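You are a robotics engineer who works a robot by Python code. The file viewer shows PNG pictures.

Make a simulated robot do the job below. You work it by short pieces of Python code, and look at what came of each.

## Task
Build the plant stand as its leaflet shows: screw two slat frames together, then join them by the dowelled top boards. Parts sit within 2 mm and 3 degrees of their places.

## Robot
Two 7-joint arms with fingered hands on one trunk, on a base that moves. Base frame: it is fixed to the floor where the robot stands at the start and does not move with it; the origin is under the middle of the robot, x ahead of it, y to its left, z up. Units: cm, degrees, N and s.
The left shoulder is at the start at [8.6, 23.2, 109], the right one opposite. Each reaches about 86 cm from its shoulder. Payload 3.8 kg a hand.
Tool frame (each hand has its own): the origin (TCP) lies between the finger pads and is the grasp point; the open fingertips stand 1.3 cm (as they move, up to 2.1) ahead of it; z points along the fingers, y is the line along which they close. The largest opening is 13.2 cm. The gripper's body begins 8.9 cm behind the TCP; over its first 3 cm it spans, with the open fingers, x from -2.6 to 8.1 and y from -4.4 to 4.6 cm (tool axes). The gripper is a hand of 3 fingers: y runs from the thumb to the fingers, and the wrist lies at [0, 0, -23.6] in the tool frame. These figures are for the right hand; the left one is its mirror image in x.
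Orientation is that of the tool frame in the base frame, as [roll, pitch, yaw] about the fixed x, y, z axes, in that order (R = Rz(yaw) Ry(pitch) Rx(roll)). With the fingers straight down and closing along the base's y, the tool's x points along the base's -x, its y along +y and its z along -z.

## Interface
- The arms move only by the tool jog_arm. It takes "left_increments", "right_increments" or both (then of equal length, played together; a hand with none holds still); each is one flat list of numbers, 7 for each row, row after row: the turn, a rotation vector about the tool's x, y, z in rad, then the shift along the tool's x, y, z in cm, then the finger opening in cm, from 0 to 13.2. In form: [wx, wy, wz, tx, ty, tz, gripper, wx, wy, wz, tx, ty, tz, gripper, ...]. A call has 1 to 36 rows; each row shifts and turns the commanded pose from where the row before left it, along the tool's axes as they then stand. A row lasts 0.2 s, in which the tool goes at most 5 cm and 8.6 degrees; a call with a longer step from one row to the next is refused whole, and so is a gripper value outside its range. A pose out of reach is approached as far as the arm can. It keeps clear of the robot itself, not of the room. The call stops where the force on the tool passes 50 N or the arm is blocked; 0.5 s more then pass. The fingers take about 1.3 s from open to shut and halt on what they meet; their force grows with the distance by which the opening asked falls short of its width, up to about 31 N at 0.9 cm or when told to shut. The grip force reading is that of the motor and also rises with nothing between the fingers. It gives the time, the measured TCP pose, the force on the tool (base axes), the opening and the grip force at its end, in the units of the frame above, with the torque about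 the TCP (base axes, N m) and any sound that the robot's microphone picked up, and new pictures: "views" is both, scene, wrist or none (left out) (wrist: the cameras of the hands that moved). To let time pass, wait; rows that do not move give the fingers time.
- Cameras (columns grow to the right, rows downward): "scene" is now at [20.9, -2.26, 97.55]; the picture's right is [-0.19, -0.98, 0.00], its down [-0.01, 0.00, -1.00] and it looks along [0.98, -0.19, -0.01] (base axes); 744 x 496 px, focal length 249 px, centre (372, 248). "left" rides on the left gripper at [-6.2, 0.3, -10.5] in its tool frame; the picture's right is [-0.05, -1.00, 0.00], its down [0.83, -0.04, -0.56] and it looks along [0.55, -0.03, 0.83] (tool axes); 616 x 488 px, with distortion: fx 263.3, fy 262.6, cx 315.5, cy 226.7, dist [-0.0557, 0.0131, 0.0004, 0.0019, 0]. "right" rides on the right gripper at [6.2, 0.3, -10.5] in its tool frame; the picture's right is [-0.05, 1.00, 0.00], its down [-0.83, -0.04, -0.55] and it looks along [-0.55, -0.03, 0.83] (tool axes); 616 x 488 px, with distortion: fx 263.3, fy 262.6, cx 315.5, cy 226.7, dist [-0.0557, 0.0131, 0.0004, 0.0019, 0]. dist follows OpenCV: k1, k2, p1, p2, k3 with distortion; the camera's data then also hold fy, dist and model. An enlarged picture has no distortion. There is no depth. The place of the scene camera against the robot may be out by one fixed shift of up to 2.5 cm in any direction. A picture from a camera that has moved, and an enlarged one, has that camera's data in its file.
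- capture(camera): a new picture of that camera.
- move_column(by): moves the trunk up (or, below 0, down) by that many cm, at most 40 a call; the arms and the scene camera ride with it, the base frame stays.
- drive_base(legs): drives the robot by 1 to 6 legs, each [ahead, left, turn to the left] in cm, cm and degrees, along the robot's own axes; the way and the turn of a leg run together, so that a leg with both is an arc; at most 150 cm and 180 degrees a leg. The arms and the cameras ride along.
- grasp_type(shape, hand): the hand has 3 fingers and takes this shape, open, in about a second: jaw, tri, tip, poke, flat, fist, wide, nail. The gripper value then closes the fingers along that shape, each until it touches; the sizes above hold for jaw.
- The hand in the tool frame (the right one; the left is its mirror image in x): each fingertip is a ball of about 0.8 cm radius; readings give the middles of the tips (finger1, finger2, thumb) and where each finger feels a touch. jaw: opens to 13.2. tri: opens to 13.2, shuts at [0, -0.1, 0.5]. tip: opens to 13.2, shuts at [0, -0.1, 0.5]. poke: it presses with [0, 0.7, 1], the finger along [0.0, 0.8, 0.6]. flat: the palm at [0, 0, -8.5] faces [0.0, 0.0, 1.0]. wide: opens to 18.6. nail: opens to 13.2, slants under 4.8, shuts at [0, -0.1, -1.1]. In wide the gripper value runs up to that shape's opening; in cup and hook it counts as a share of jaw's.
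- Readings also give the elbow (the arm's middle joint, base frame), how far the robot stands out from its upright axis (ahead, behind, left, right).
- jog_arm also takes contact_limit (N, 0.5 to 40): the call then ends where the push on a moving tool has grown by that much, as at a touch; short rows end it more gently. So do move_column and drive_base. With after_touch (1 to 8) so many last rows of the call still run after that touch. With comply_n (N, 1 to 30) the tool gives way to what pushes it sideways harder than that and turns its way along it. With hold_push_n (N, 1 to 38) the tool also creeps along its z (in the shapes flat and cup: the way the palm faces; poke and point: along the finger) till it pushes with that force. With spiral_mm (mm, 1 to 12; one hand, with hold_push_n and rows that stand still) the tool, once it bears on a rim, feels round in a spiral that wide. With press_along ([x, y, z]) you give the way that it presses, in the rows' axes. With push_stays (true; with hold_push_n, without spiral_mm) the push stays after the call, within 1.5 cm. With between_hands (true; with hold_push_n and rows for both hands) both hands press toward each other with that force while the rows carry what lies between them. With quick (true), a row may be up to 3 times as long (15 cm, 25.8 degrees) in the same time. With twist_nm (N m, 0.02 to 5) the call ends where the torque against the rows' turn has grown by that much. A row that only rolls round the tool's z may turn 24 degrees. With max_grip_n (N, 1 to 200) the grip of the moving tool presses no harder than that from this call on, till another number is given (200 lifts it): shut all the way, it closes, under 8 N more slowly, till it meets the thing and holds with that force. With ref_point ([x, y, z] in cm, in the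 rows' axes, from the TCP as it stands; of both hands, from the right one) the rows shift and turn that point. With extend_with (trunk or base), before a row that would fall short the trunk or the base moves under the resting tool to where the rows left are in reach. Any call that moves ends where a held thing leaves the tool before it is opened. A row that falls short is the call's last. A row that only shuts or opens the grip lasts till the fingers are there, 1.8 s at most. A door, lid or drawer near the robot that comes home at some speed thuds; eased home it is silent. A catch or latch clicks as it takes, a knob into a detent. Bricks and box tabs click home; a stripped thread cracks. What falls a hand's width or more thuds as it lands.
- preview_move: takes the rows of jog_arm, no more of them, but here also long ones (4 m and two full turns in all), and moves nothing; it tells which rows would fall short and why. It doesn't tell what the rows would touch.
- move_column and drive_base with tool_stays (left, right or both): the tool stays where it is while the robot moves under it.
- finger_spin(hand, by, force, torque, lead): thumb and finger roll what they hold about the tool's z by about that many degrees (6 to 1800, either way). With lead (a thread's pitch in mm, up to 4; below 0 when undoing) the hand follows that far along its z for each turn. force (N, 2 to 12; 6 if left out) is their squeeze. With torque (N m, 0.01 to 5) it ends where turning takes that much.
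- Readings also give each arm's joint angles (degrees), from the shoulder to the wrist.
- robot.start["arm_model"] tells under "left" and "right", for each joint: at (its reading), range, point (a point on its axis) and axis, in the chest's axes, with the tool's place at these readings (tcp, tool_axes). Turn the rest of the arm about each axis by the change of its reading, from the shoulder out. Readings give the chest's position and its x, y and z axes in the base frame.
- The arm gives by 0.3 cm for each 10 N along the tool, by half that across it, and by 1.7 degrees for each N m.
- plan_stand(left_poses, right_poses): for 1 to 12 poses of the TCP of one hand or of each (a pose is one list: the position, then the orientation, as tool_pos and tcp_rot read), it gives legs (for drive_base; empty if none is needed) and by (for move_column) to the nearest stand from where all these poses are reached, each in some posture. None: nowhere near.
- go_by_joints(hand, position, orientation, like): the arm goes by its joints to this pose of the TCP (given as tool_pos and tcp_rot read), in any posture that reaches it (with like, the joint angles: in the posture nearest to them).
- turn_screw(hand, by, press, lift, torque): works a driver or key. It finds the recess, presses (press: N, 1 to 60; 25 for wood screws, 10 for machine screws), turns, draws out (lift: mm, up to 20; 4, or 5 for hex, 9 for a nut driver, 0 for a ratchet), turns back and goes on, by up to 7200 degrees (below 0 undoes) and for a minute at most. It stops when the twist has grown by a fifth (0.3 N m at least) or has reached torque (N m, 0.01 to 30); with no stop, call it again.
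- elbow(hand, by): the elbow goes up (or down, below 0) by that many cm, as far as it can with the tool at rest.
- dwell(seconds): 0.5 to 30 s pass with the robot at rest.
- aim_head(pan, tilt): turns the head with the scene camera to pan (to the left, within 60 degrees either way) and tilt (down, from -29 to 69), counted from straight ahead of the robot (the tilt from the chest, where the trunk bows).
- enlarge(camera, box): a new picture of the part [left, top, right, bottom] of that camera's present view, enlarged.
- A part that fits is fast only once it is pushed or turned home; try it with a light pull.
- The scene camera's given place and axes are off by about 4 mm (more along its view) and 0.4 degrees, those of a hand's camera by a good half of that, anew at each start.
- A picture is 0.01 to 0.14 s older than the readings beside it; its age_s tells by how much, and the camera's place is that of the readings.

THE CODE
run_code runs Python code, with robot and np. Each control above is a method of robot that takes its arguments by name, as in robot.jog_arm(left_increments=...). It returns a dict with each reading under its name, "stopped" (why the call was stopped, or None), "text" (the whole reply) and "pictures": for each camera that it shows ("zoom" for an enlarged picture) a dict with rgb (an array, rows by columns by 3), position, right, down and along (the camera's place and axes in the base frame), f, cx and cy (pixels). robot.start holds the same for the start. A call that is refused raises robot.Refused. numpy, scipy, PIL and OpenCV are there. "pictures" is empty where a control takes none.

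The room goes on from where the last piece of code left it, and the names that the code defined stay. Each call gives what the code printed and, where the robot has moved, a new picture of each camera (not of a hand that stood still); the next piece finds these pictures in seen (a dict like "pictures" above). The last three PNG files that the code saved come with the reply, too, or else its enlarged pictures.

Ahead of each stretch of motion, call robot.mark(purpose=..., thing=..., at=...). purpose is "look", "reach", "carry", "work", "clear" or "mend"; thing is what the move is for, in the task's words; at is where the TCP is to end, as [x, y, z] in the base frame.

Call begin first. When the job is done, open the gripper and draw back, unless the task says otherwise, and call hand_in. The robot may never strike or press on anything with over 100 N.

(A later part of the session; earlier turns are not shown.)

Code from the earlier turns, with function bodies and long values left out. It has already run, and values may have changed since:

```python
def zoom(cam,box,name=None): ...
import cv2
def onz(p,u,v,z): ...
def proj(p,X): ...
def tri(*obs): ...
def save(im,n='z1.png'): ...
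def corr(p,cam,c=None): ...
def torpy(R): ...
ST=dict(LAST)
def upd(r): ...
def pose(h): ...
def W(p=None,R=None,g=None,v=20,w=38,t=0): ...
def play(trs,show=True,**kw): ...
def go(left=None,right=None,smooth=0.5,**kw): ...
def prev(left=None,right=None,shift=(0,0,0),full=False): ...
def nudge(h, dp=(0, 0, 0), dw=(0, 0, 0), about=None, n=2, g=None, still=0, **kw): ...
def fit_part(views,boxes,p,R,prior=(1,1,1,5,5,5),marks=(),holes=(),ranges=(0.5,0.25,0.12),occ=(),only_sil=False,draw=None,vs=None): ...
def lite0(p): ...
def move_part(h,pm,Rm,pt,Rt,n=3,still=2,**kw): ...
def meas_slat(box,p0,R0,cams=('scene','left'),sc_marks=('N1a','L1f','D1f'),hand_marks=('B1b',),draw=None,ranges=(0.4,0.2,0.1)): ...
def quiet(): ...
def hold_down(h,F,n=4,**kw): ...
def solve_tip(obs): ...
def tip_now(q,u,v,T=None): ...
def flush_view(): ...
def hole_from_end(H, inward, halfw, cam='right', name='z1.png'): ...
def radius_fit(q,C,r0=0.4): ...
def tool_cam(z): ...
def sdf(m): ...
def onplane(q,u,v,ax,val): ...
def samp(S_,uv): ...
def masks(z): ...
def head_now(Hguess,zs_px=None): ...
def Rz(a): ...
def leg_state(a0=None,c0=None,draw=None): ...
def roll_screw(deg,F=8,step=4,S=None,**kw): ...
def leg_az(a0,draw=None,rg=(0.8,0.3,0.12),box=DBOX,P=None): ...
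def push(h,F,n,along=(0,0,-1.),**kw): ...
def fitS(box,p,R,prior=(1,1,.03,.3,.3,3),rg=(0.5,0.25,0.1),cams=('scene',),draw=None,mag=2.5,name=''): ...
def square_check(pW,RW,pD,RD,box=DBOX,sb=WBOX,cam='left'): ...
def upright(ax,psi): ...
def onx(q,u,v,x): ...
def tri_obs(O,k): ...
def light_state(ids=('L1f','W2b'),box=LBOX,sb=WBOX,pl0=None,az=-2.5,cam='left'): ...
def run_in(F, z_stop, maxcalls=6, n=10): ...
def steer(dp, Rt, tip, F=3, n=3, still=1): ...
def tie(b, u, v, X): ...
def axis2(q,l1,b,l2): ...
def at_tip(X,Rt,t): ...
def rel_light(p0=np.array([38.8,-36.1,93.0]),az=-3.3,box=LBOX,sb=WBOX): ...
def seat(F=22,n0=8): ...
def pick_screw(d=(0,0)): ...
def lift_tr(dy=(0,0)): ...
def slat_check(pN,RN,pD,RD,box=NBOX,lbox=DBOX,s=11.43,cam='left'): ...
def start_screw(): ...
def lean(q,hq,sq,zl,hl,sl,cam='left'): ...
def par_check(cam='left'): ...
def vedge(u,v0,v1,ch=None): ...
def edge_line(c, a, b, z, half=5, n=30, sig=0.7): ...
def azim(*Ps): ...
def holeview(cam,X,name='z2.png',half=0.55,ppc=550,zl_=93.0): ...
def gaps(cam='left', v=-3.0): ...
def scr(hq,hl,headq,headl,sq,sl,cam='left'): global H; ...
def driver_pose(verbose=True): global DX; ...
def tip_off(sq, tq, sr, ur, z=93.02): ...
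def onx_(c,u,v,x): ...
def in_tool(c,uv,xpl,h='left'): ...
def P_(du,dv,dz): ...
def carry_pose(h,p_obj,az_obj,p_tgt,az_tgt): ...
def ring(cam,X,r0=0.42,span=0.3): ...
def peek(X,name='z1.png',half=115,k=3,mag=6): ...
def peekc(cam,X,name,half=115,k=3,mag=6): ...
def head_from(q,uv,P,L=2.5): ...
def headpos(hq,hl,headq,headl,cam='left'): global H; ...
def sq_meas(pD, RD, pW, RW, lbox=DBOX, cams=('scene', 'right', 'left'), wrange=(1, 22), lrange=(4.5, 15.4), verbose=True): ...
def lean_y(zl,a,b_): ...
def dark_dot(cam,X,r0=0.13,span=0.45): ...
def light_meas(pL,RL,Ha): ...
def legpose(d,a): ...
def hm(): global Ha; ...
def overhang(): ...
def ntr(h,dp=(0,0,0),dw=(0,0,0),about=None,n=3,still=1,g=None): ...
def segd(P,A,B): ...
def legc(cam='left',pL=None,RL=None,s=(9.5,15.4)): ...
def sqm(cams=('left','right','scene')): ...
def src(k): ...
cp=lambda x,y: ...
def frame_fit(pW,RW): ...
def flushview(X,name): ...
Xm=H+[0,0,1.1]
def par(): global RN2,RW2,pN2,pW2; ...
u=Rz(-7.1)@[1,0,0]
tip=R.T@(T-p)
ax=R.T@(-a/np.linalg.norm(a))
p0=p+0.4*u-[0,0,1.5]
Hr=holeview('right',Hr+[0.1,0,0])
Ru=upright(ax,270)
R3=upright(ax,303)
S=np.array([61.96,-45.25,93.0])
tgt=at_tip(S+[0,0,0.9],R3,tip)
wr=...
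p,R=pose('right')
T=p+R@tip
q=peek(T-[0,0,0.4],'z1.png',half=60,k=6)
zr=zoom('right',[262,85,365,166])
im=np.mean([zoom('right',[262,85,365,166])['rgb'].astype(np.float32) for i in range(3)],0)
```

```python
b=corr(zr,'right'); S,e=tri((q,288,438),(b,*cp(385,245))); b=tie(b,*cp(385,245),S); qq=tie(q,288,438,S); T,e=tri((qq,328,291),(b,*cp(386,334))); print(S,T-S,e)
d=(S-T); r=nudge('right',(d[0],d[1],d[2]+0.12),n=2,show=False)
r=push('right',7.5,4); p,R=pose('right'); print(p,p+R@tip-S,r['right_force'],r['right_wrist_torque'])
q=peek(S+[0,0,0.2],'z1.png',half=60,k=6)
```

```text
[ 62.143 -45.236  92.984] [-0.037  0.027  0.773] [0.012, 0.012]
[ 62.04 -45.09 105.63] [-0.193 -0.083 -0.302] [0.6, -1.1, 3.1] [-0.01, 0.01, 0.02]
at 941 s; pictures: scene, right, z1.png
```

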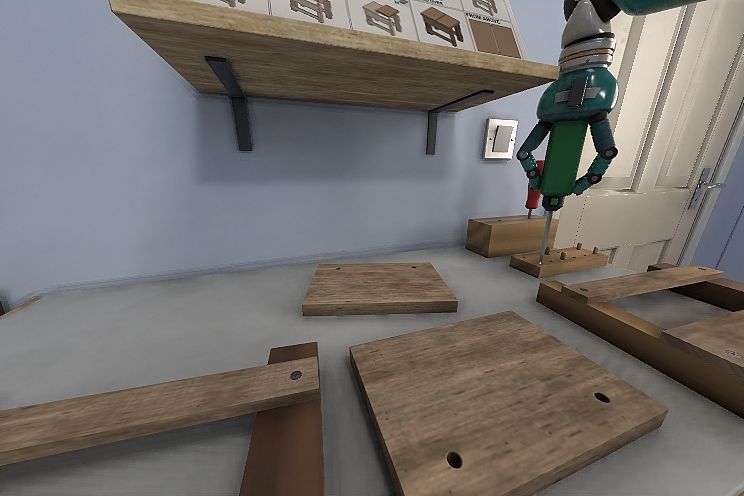

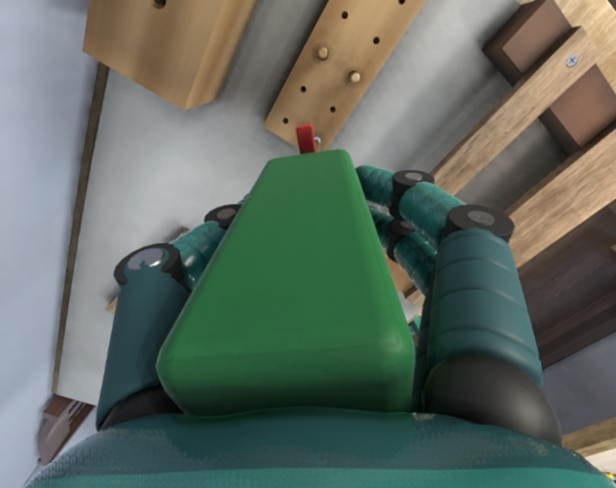

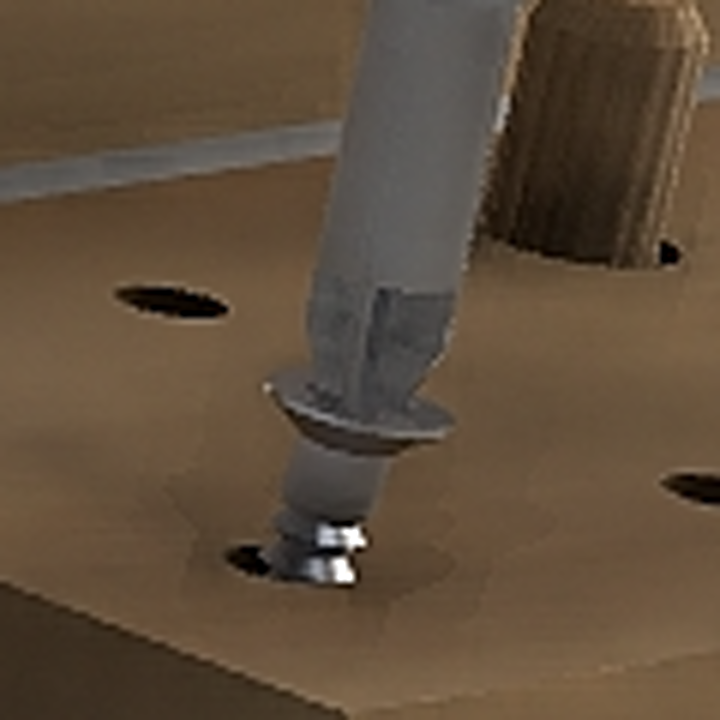

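```python
robot.mark(purpose='carry',thing='screw 4 of frame 2',at=[54.7,20.5,110.0])
p,R=pose('right')
tr=[(p+np.array(d),R,0) for d in([0,0,0],[0.03,-0.05,0.3],[0.05,-0.08,0.8],[0.05,-0.08,1.4],[0.05,-0.08,2.1],[-0.1,-0.2,2.8],[-1,-0.6,3.3],[-2.5,-0.8,3.8],[-4.5,-0.8,4.3])]
r=play({'right':tr})
p,R=pose('right'); q=peek(p+R@tip-[0,0,1],'z1.png',half=90,k=4)
```

```text
t=943.3 stopped=None
 right pos [57.47, -45.83, 109.77] rot [179.9, -2.0, -57.1] F [0.0, 0.1, -3.7] T [0.04, 0.0, -0.02] w 3.64 gf 31.1 q [85.7, 87.4, -64.8, 80.6, -81.1, 100.1, -18.5] elb [28.04, -49.68, 127.0]
  right joints allow a turn about the tool's z of: [190.0, -150.0]
  left_still pressing with: 15
  left_touch: [[-1.25, -0.7, 0.17], -, -]
  right_touch: [[1.1, 2.01, 0.52], [-1.13, 2.22, 0.54], [0.03, -2.09, 0.29]]
  right err [-0.07  0.06 -0.16] 0.10 deg
at 943 s; pictures: scene, right, z1.png
```

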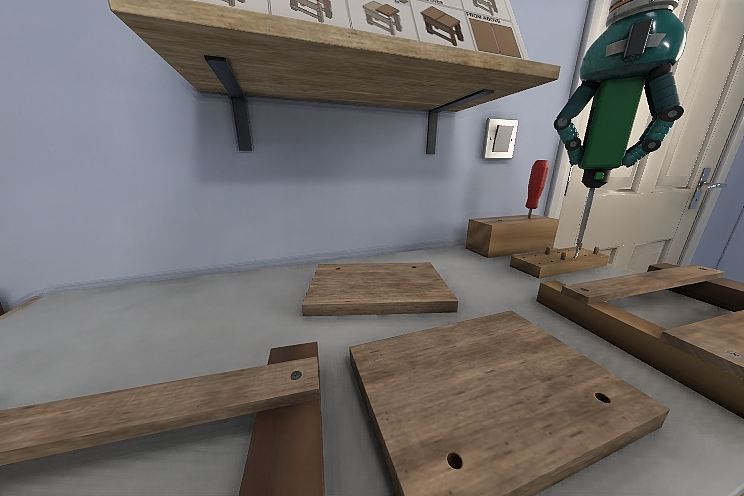

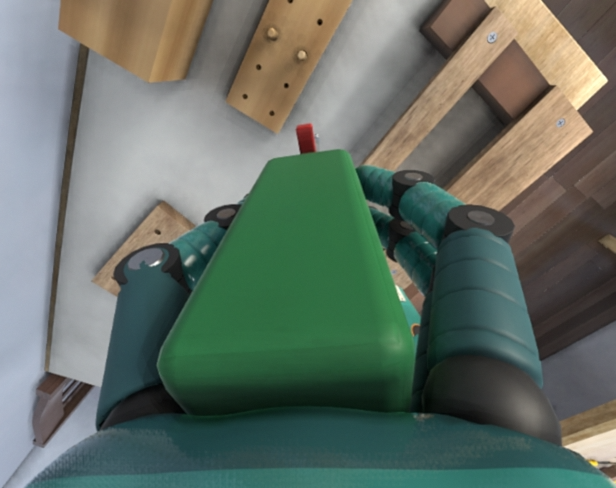

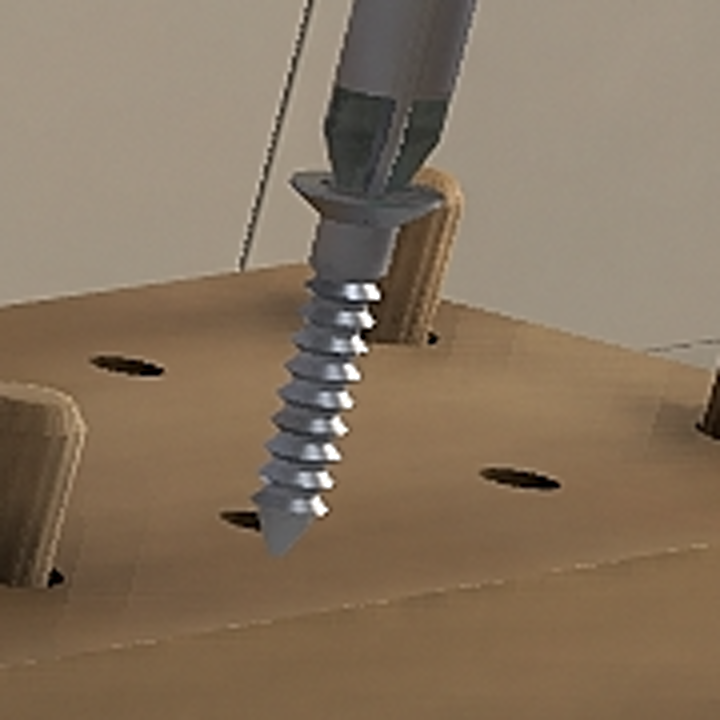

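```python
pt=tip+2.2*ax; Hb=np.array([53.2,20.48,93.92]); tg=at_tip(Hb+[1.5,0,1.0],Ru,pt)
wr=[W([53.5,-43,111.2],R3,v=14),W([52.5,-20,111.2],upright(ax,282),v=22),W([53.5,10,111.2],Ru,v=22),W(tg+[0,-2,0.5],Ru,v=16),W(tg,Ru,v=7)]
r=go(right=wr)
r=upd(robot.aim_head(pan=32,tilt=24))
Hs,c,_=ring('scene',Hb,span=0.4); print(Hs)
Hr=holeview('right',Hs+[0.2,0,0])
Xm=Hs+[0.7,0,1.3]; q=peek(Xm,'z1.png',half=200,k=2); zl=peekc('left',Xm,'z3.png',half=240,k=2,mag=4)
```

```text
t=947.9 stopped=None
 right pos [54.75, 20.69, 109.94] rot [-178.9, -2.5, -89.8] F [-0.3, 0.0, -3.9] T [-0.03, 0.0, 0.05] w 3.62 gf 30.7 q [120.0, -2.1, -72.7, 37.2, -77.2, 99.4, 65.1] elb [39.45, -3.96, 128.92]
  right joints allow a turn about the tool's z of: [110.0, -230.0]
  left_still pressing with: 15
  left_touch: [[-1.25, -0.83, 0.16], -, -]
  right_touch: [[1.06, 2.04, 0.43], [-1.13, 2.16, 0.65], [-0.02, -2.19, 0.23]]
  right err [-0.026 -0.038 -0.128] 0.60 deg
[53.438 20.402 93.92 ]
hole [53.66 20.41 93.92] (picture: right = -y, up = +x, dots 1 mm)
Traceback (most recent call last):
  File "code397", line 7, in <module>
    Xm=Hs+[0.7,0,1.3]; q=peek(Xm,'z1.png',half=200,k=2); zl=peekc('left',Xm,'z3.png',half=240,k=2,mag=4)
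                                                            ~~~~~^^^^^^^^^^^^^^^^^^^^^^^^^^^^^^^^^^^^^^^
  File "code297", line 9, in peekc
    z=zoom_at(cam,X,mag=mag); c=corr(z,cam); u,v=proj(c,X)[0]; h,w=z['rgb'].shape[:2]; u0=int(min(max(u-half,0),w-2*half)); v0=int(min(max(v-half,0),h-2*half))
                                ~~~~^^^^^^^
  File "code14", line 4, in corr
    R=np.stack([p['right'],p['down'],p['along']],1)
                ~^^^^^^^^^
TypeError: 'NoneType' object is not subscriptable
at 950 s; pictures: scene, right, z2.png, z1.png
```

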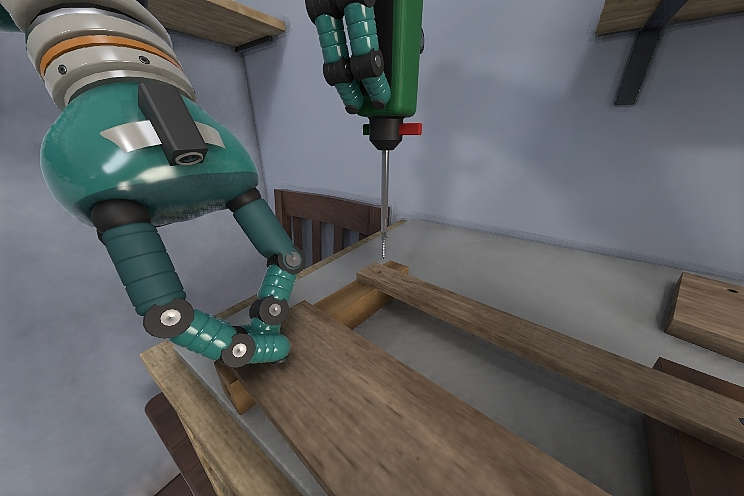

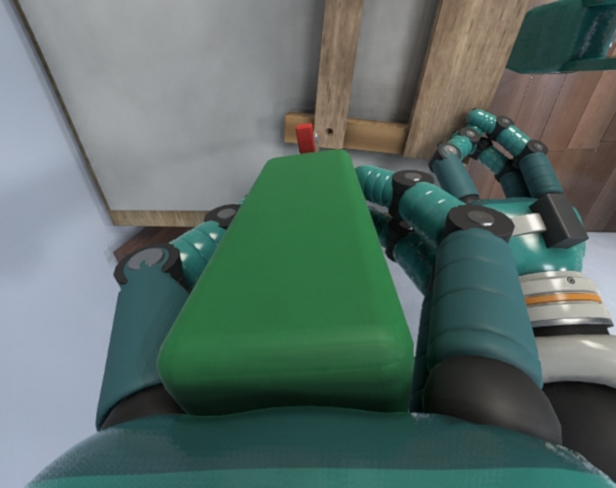

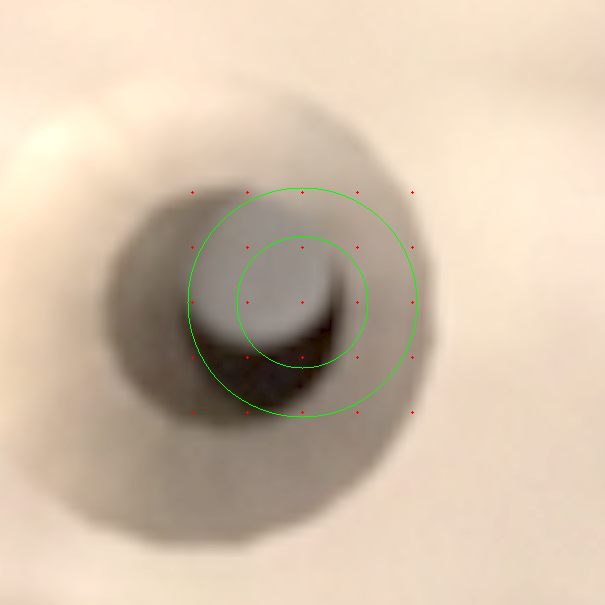

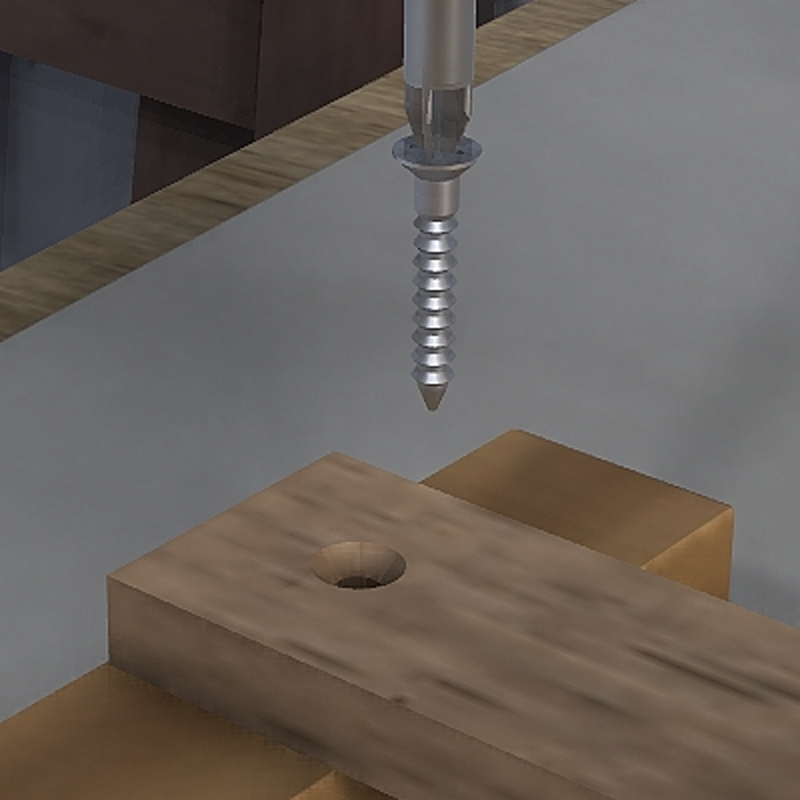

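```python
r=robot.capture(camera='left'); im=r['pictures']['left']['rgb']; save(im,'z2.png')
zl=zoom('left',[516,120,616,200],'z3.png')
print(proj(corr(zl,'left'),np.array([Hs,Hs+[0,0,1.4],Hs+[1.5,0,1]])))
```

```text
[[486.092 361.834]
 [578.01  510.389]
 [752.895 458.479]]
at 950 s; pictures: z2.png, z3.png
```

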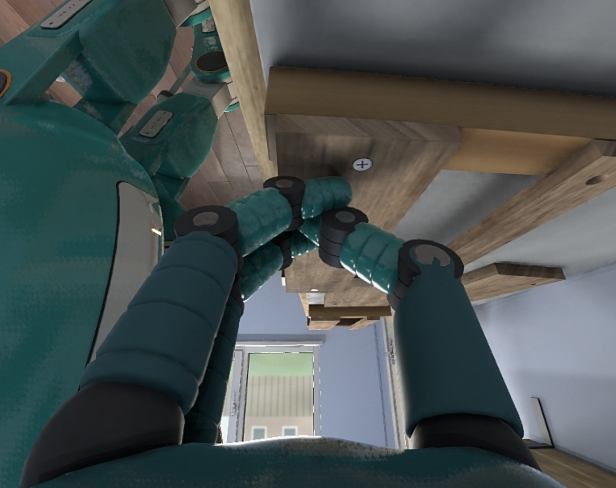

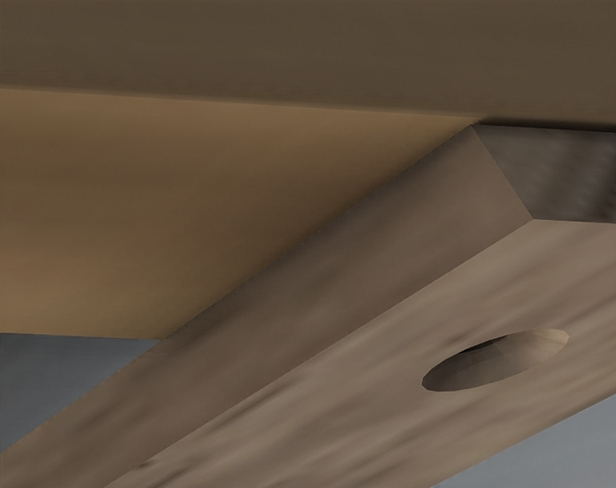

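```python
print(ST['left_force'],ST['left_tool_pos'])
pl,Rl=pose('left')
r=play({'left':ntr('left',(-0.2,0,0),n=2,still=2)},hold_push_n=7,press_along=list(map(float,Rl.T@[0,0,-1.])),push_stays=True)
Hs,c,_=ring('scene',Hs,span=0.3); print(Hs)
Hr=holeview('right',Hs+[0.2,0,0])
q=peek(Xm,'z1.png',half=200,k=2)
p,R=pose('right'); print('model point',p+R@pt,proj(q,p+R@pt))
```

```text
[-2.8, -0.3, 15.3] [40.17, 20.39, 95.19]
t=950.6 stopped=None
 left pos [40.15, 20.42, 95.25] rot [-177.4, -30.0, -96.8] F [2.3, -0.5, 6.6] T [0.05, -0.12, -0.03] w 0.00 gf 31.0 q [43.2, 85.6, -40.9, 136.3, -77.9, 60.7, 49.8] elb [23.45, 56.77, 118.01]
  left joints allow a turn about the tool's z of: [220.0, -120.0]
  left_still pressing with: 7
  right_touch: [[1.1, 2.0, 0.39], [-1.24, 2.2, 0.58], [0.02, -2.24, 0.31]]
  left err [0.18 0.03 0.06] 0.20 deg
[53.356 20.418 93.92 ]
hole [53.668 20.396 93.92 ] (picture: right = -y, up = +x, dots 1 mm)
model point [54.886 20.442 95.012] [[440.186 390.736]]
at 951 s; pictures: scene, z2.png, z1.png
```

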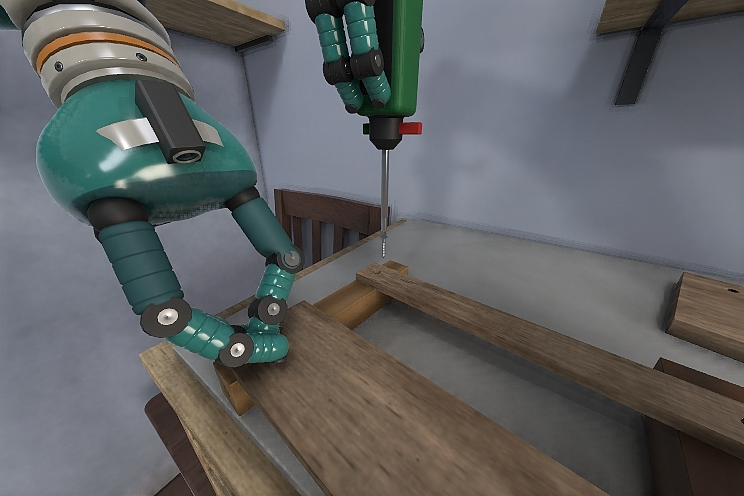

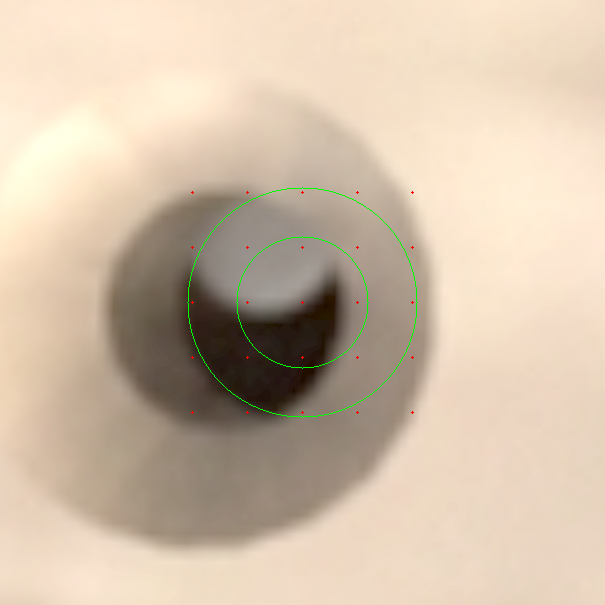

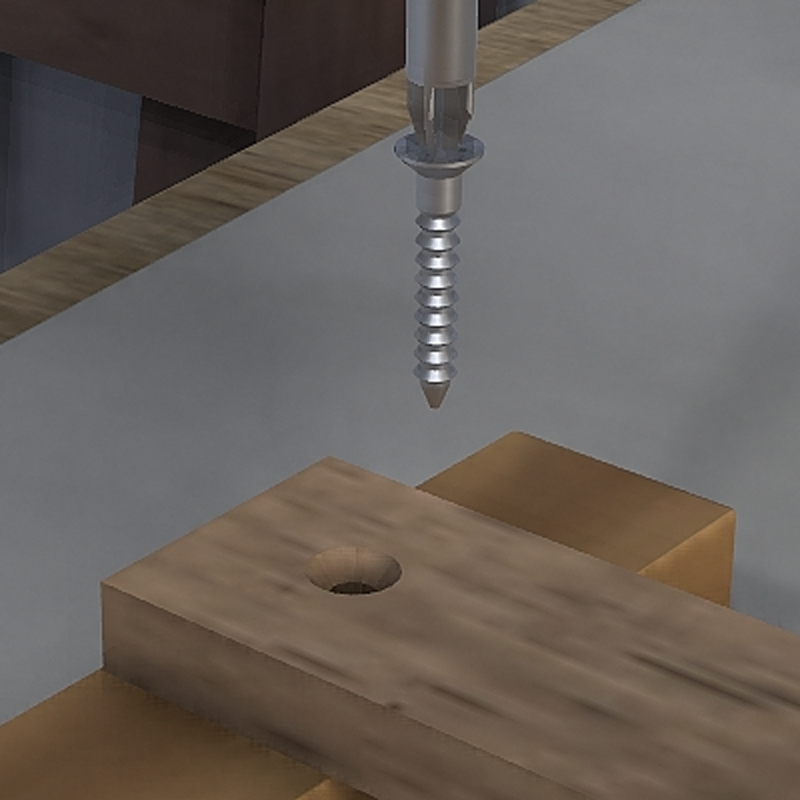

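```python
robot.mark(purpose='mend',thing='frame 2',at=[40.3,20.4,95.2])
pl,Rl=pose('left')
r=play({'left':ntr('left',(0.25,0,0),n=2,still=2)},hold_push_n=15,press_along=list(map(float,Rl.T@[0,0,-1.])),push_stays=True)
Hs,c,_=ring('scene',Hs,span=0.3); print(Hs)
Hr=holeview('right',Hs+[0.2,0,0]); par()
```

```text
t=951.6 stopped=None
 left pos [40.14, 20.4, 95.18] rot [-177.4, -30.0, -96.8] F [-3.6, -0.7, 15.5] T [0.15, -0.16, 0.01] w 0.00 gf 30.6 q [43.1, 85.3, -41.0, 136.0, -78.0, 60.8, 49.6] elb [23.59, 56.74, 117.63]
  left joints allow a turn about the tool's z of: [220.0, -120.0]
  left_still pressing with: 15
  left_touch: [[-1.22, -0.87, 0.11], -, -]
  right_touch: [[1.09, 2.02, 0.44], [-1.16, 2.21, 0.61], [0.03, -2.18, 0.31]]
  left err [-0.26 -0.02 -0.07] 0.00 deg
[53.372 20.418 93.92 ]
hole [53.58  20.418 93.92 ] (picture: right = -y, up = +x, dots 1 mm)
fit n [81] mad [0.005] sd [0.02  0.038 0.009 0.048 0.049 0.074] view corr [[-0.0, -0.01, -0.0, 0.0, 0.0, -0.0]]
wide [42.184 22.109 93.925] [  0.06   -0.026 -98.066]
fit n [154] mad [0.007] sd [0.039 0.057 0.019 0.09  0.091 0.13 ] view corr [[-0.0, -0.0, -0.0, 0.0, 0.0, -0.0]]
narrow [50.21  -2.948 93.893] [ 0.158 -0.06  82.236]
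dark side: along 11.462 across -0.103; light side: along 11.337 across -0.104
at 952 s; pictures: scene, z2.png
```

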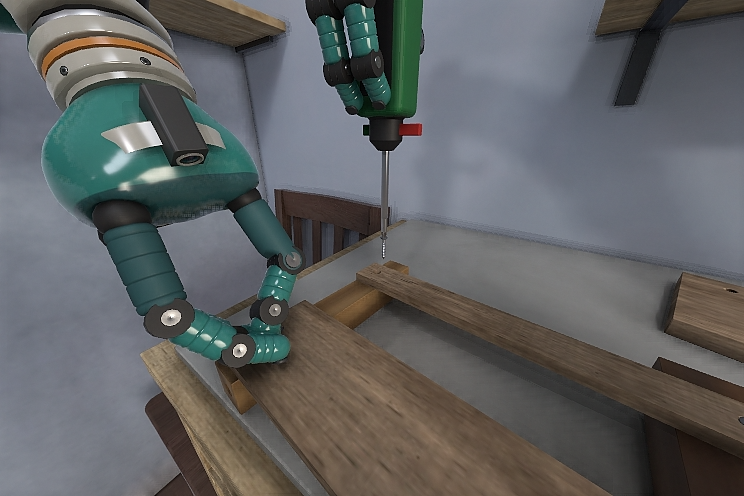

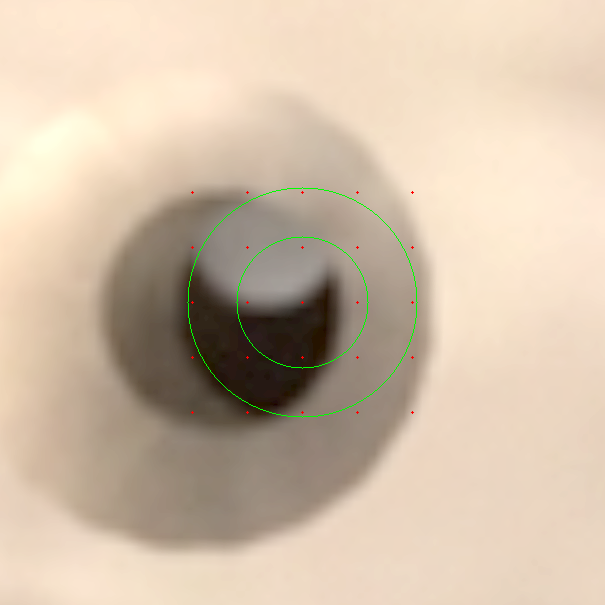

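```python
q=peek(Xm,None,half=200,k=2); q0=q; save(q['rgb'],'z3.png')
p,R=pose('right'); Pt=onz(q,433,410,94.9); print(Pt,p+R@pt); H=Hs.copy()
pt=R.T@(Pt-p); Ru=upright(ax,270)
robot.mark(purpose='carry',thing='screw 4 of frame 2',at=list(map(float,at_tip(H+[0,0,-1.1],Ru,pt))))
tg=at_tip(H+[0.03,0.01,0.15],Ru,pt)
r=go(right=[W(at_tip(H+[0.2,0,0.7],Ru,pt),Ru,v=5),W(tg,Ru,v=3),W(tg,Ru,t=0.1)])
Xm=H+[0,0,1.1]
q=peek(Xm,'z1.png',half=150,k=3)
def zleft(name='z2.png',k=1.5):
    z=zoom('left',[541,160,616,235]); im=cv2.resize(z['rgb'],None,fx=k,fy=k,interpolation=cv2.INTER_CUBIC); z=dict(z); z['cx']=(z['cx']+.5)*k-.5; z['cy']=(z['cy']+.5)*k-.5; z['f']*=k
    if 'fy' in z: z['fy']*=k
    z['rgb']=im; save(im,name); return z
zl=zleft()
```

```text
[54.717 20.415 94.9  ] [54.666 20.428 94.902]
t=952.9 stopped=None
 right pos [53.51, 20.87, 109.34] rot [-179.7, -2.7, -89.9] F [0.2, 0.6, -2.6] T [0.02, 0.01, 0.02] w 3.62 gf 30.5 q [119.1, -1.4, -72.7, 40.8, -76.7, 99.1, 67.8] elb [39.95, -4.44, 128.88]
  right joints allow a turn about the tool's z of: [100.0, -240.0]
  left_still pressing with: 15
  left_touch: [[-1.18, -0.9, 0.0], -, -]
  right_touch: [[1.13, 1.99, 0.4], [-1.19, 2.2, 0.63], [0.01, -2.2, 0.28]]
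  right err [0.083 0.181 0.12 ] 0.36 deg
at 953 s; pictures: scene, right, z3.png, z1.png, z2.png
```

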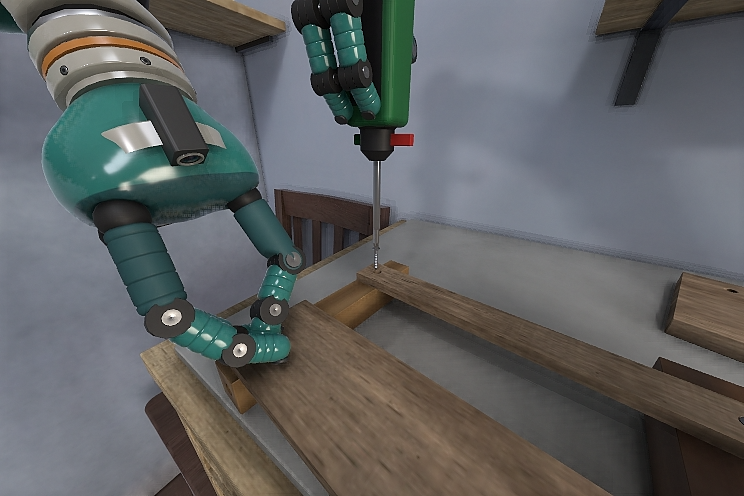

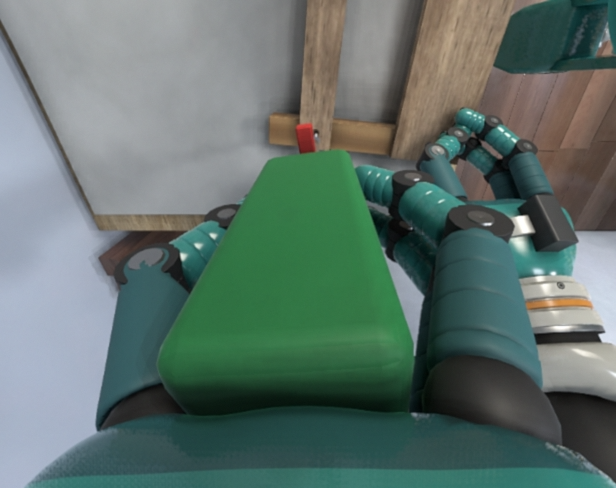

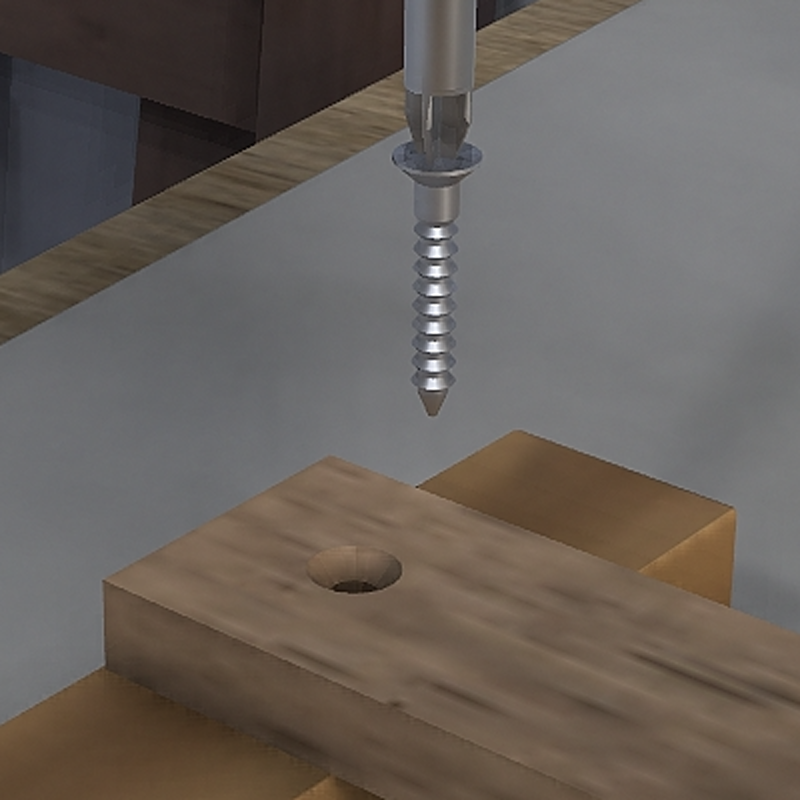

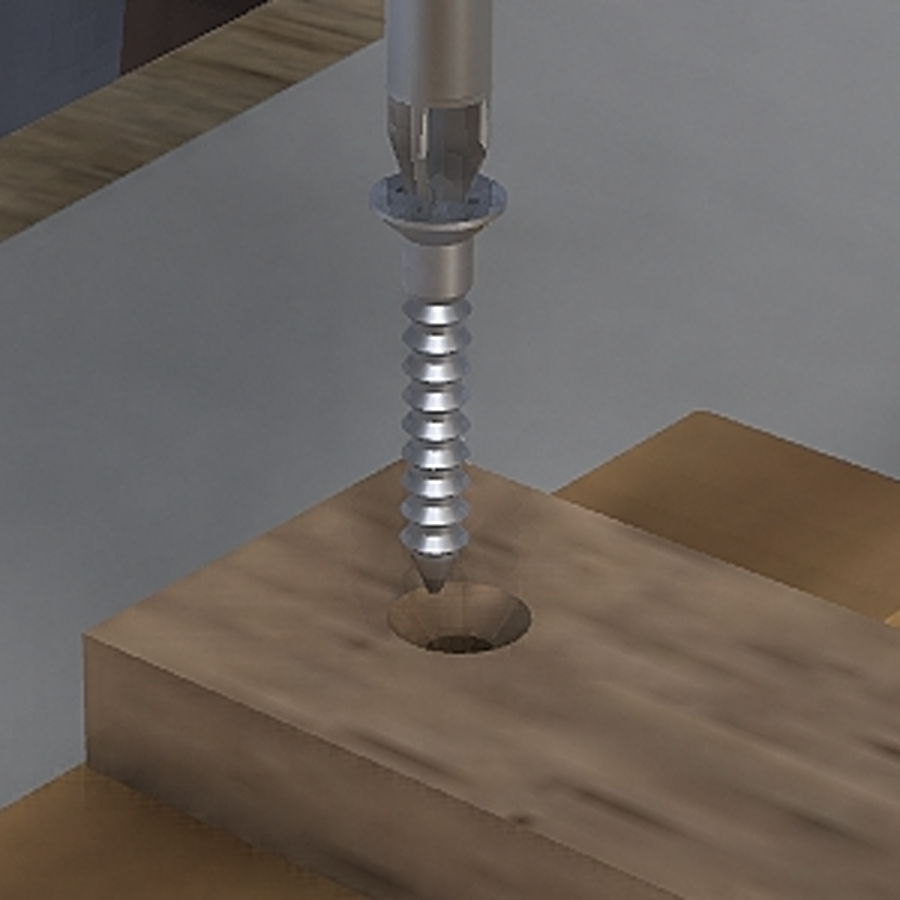

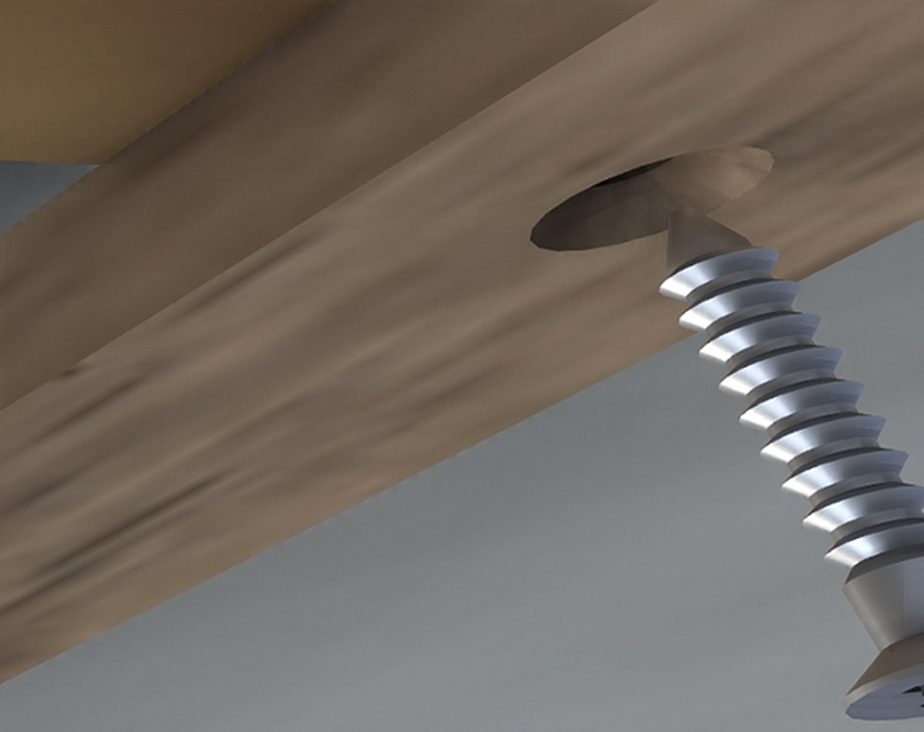

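```python
H=onz(q,459,619,93.92); b=tie(corr(zl,'left'),652,199,H); Pt,e=tri((q,435,592),(b,680,209)); print(H,Pt-H,e)
a=axis2(q,((439,200),(435,592)),b,((882,552),(680,209))); print(a)
p,R=pose('right'); pt=R.T@(Pt-p); d=H-Pt; dirp=np.array([0.93,0.37,0])
tr=[(p,R,0),(p+[d[0],d[1],d[2]+0.05],R,0),(p+[d[0],d[1],d[2]-0.3],R,0),(p+[d[0],d[1],d[2]-0.62],R,0),(p+[d[0],d[1],d[2]-0.72]-0.26*dirp,R,0),(p+[d[0],d[1],d[2]-0.74]-0.26*dirp,R,0)]
r=play({'right':tr},show=False)
r=nudge('right',(0,0,-0.55),n=3,contact_limit=2.0)
q=peek(Xm-[0,0,.5],'z1.png',half=150,k=3); zl=zleft()
```

```text
[53.402 20.389 93.92 ] [-0.059  0.131  0.159] [0.008, 0.008]
[-0.015 -0.011  1.   ]
t=955.2 stopped=stopped in row 3 (right hand): the force on the tool changed by as much as was asked; the commanded pose now lies on the row's line, as far along as the tool got
 right pos [53.4, 20.58, 108.32] rot [-179.7, -2.7, -89.9] F [-0.7, 0.8, -3.1] T [0.01, 0.01, -0.03] w 3.62 gf 31.2 q [117.8, -0.1, -73.1, 44.3, -76.9, 98.1, 69.6] elb [40.36, -5.12, 128.19]
  right joints allow a turn about the tool's z of: [100.0, -240.0]
  stopped in row 3 (right hand): the force on the tool changed by as much as was asked; the commanded pose now lies on the row's line, as far along as the tool got
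  left_still pressing with: 15
  left_touch: [[-1.23, -0.9, 0.05], -, -]
  right_touch: [[1.09, 1.94, 0.44], [-1.19, 2.25, 0.61], [0.09, -2.33, 0.31]]
  right err [-0.07  0.1   0.46] 0.00 deg
at 955 s; pictures: scene, right, z1.png, z2.png
```

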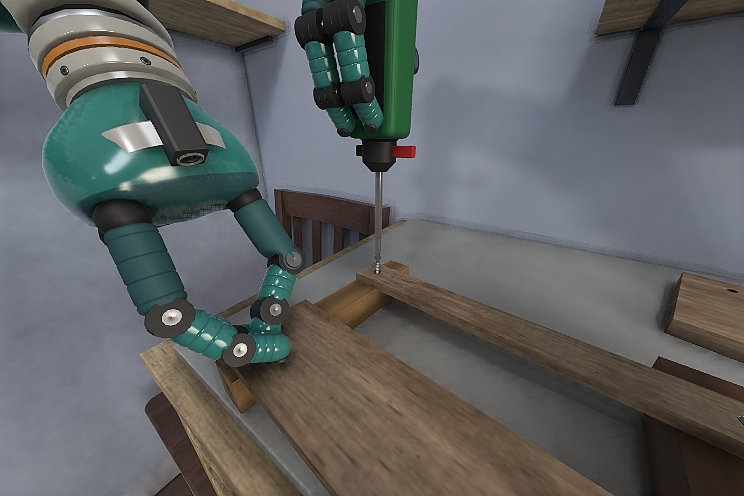

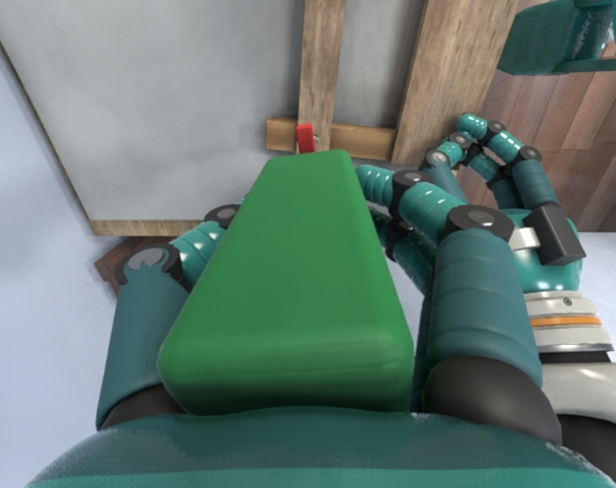

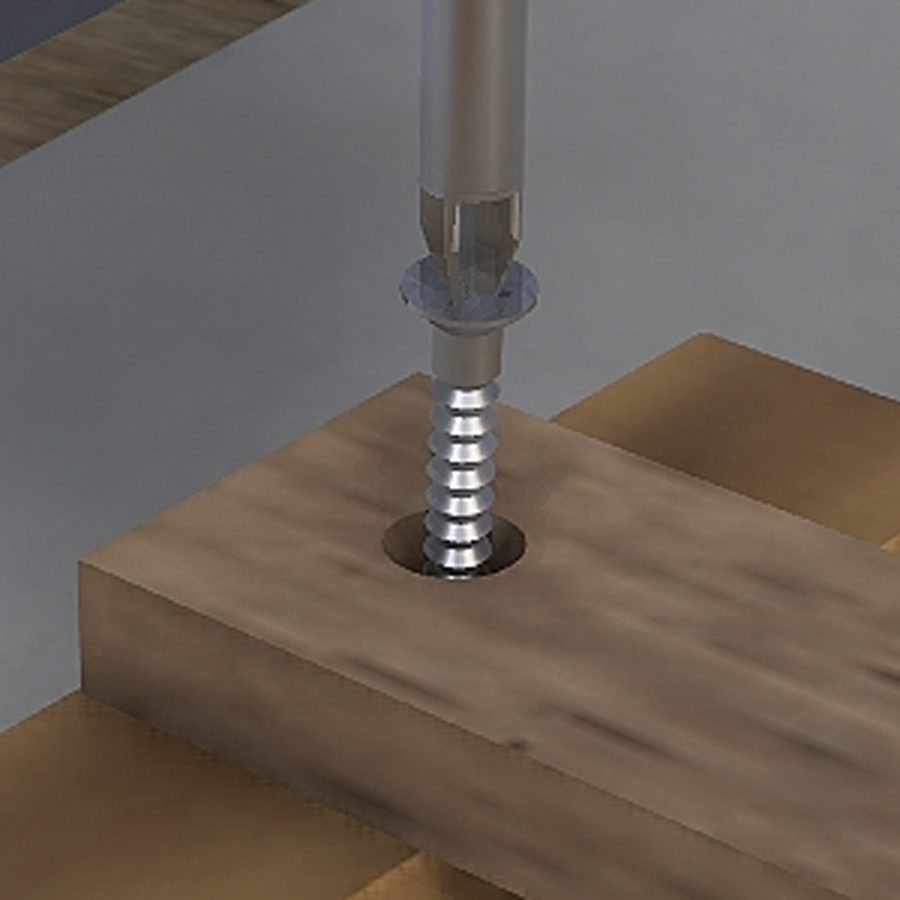

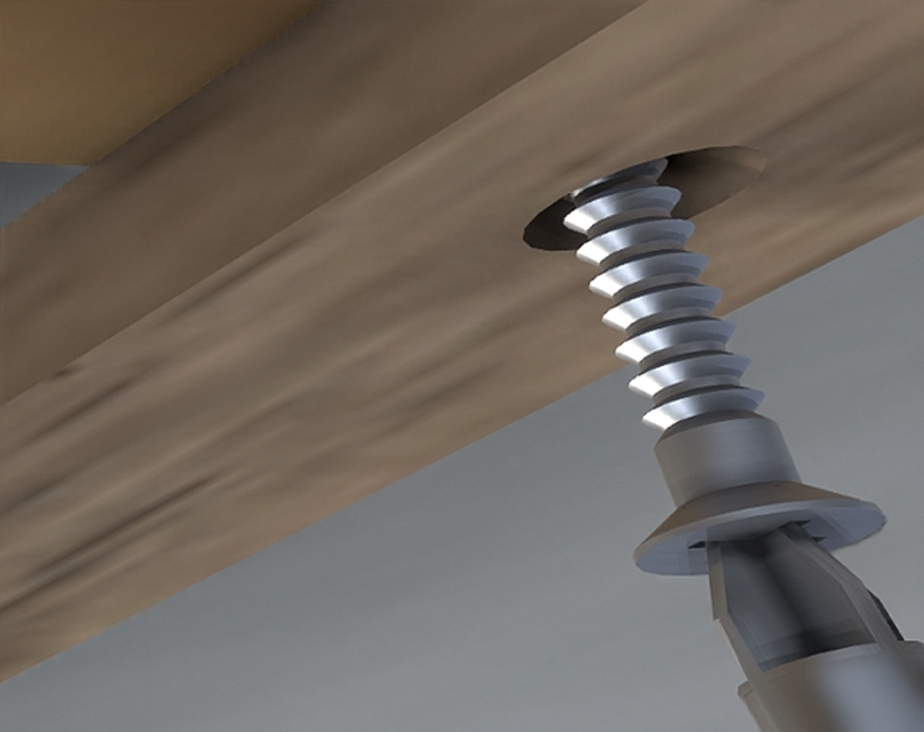

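```python
hd,a=scr((455,545),(645,199),(469,290),(761,538),(459,550),(622,208))
```

```text
H [53.38  20.409 93.92 ] head [-0.182 -0.183  1.773] [0.001, 0.001] axis [-0.071 -0.069  0.995] point [-0.005 -0.011 -0.715]
at 955 s; pictures: none, as the robot has not moved
```

```python
r=nudge('right',(-0.12,0.08,0.0),n=1,show=False)
r=push('right',3,4); print(r['right_tool_pos'],r['right_force'])
q=peek(Xm-[0,0,.5],'z1.png',half=150,k=3); zl=zleft()
```

```text
[53.38, 20.62, 108.17] [0.2, 0.1, -2.8]
at 957 s; pictures: scene, z1.png, z2.png
```

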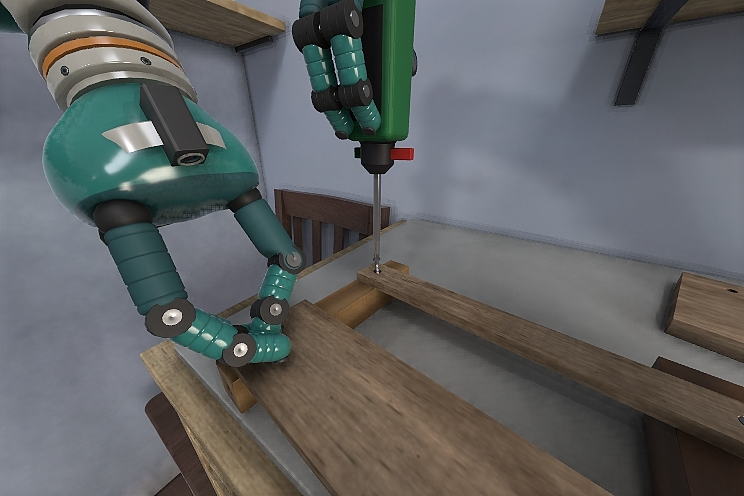

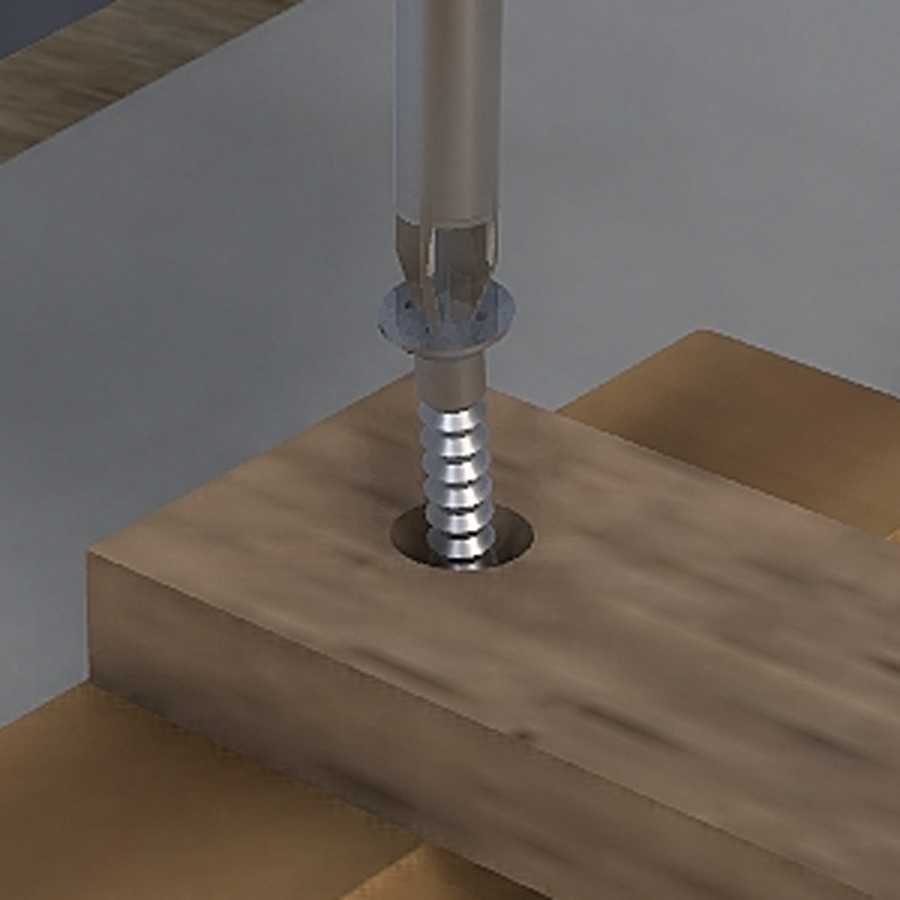

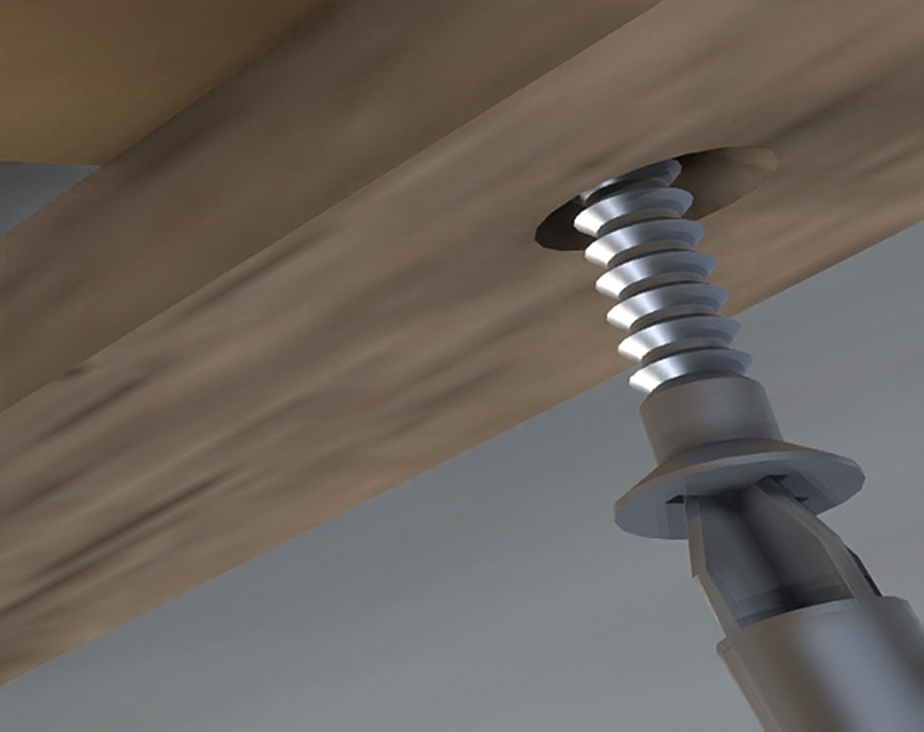

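```python
hd,a=scr((463,536),(657,199),(447,316),(739,497),(461,545),(633,210))
r=push('right',4,4); print(r['right_tool_pos'],r['right_force'])
q=peek(Xm-[0,0,.5],'z1.png',half=150,k=3); zl=zleft()
```

```text
H [53.479 20.4   93.92 ] head [-0.343 -0.085  1.602] [0.005, 0.005] axis [-0.157 -0.027  0.987] point [ 0.05  -0.017 -0.866]
[53.35, 20.61, 108.16] [0.7, -0.6, 1.4]
at 958 s; pictures: scene, z1.png, z2.png
```

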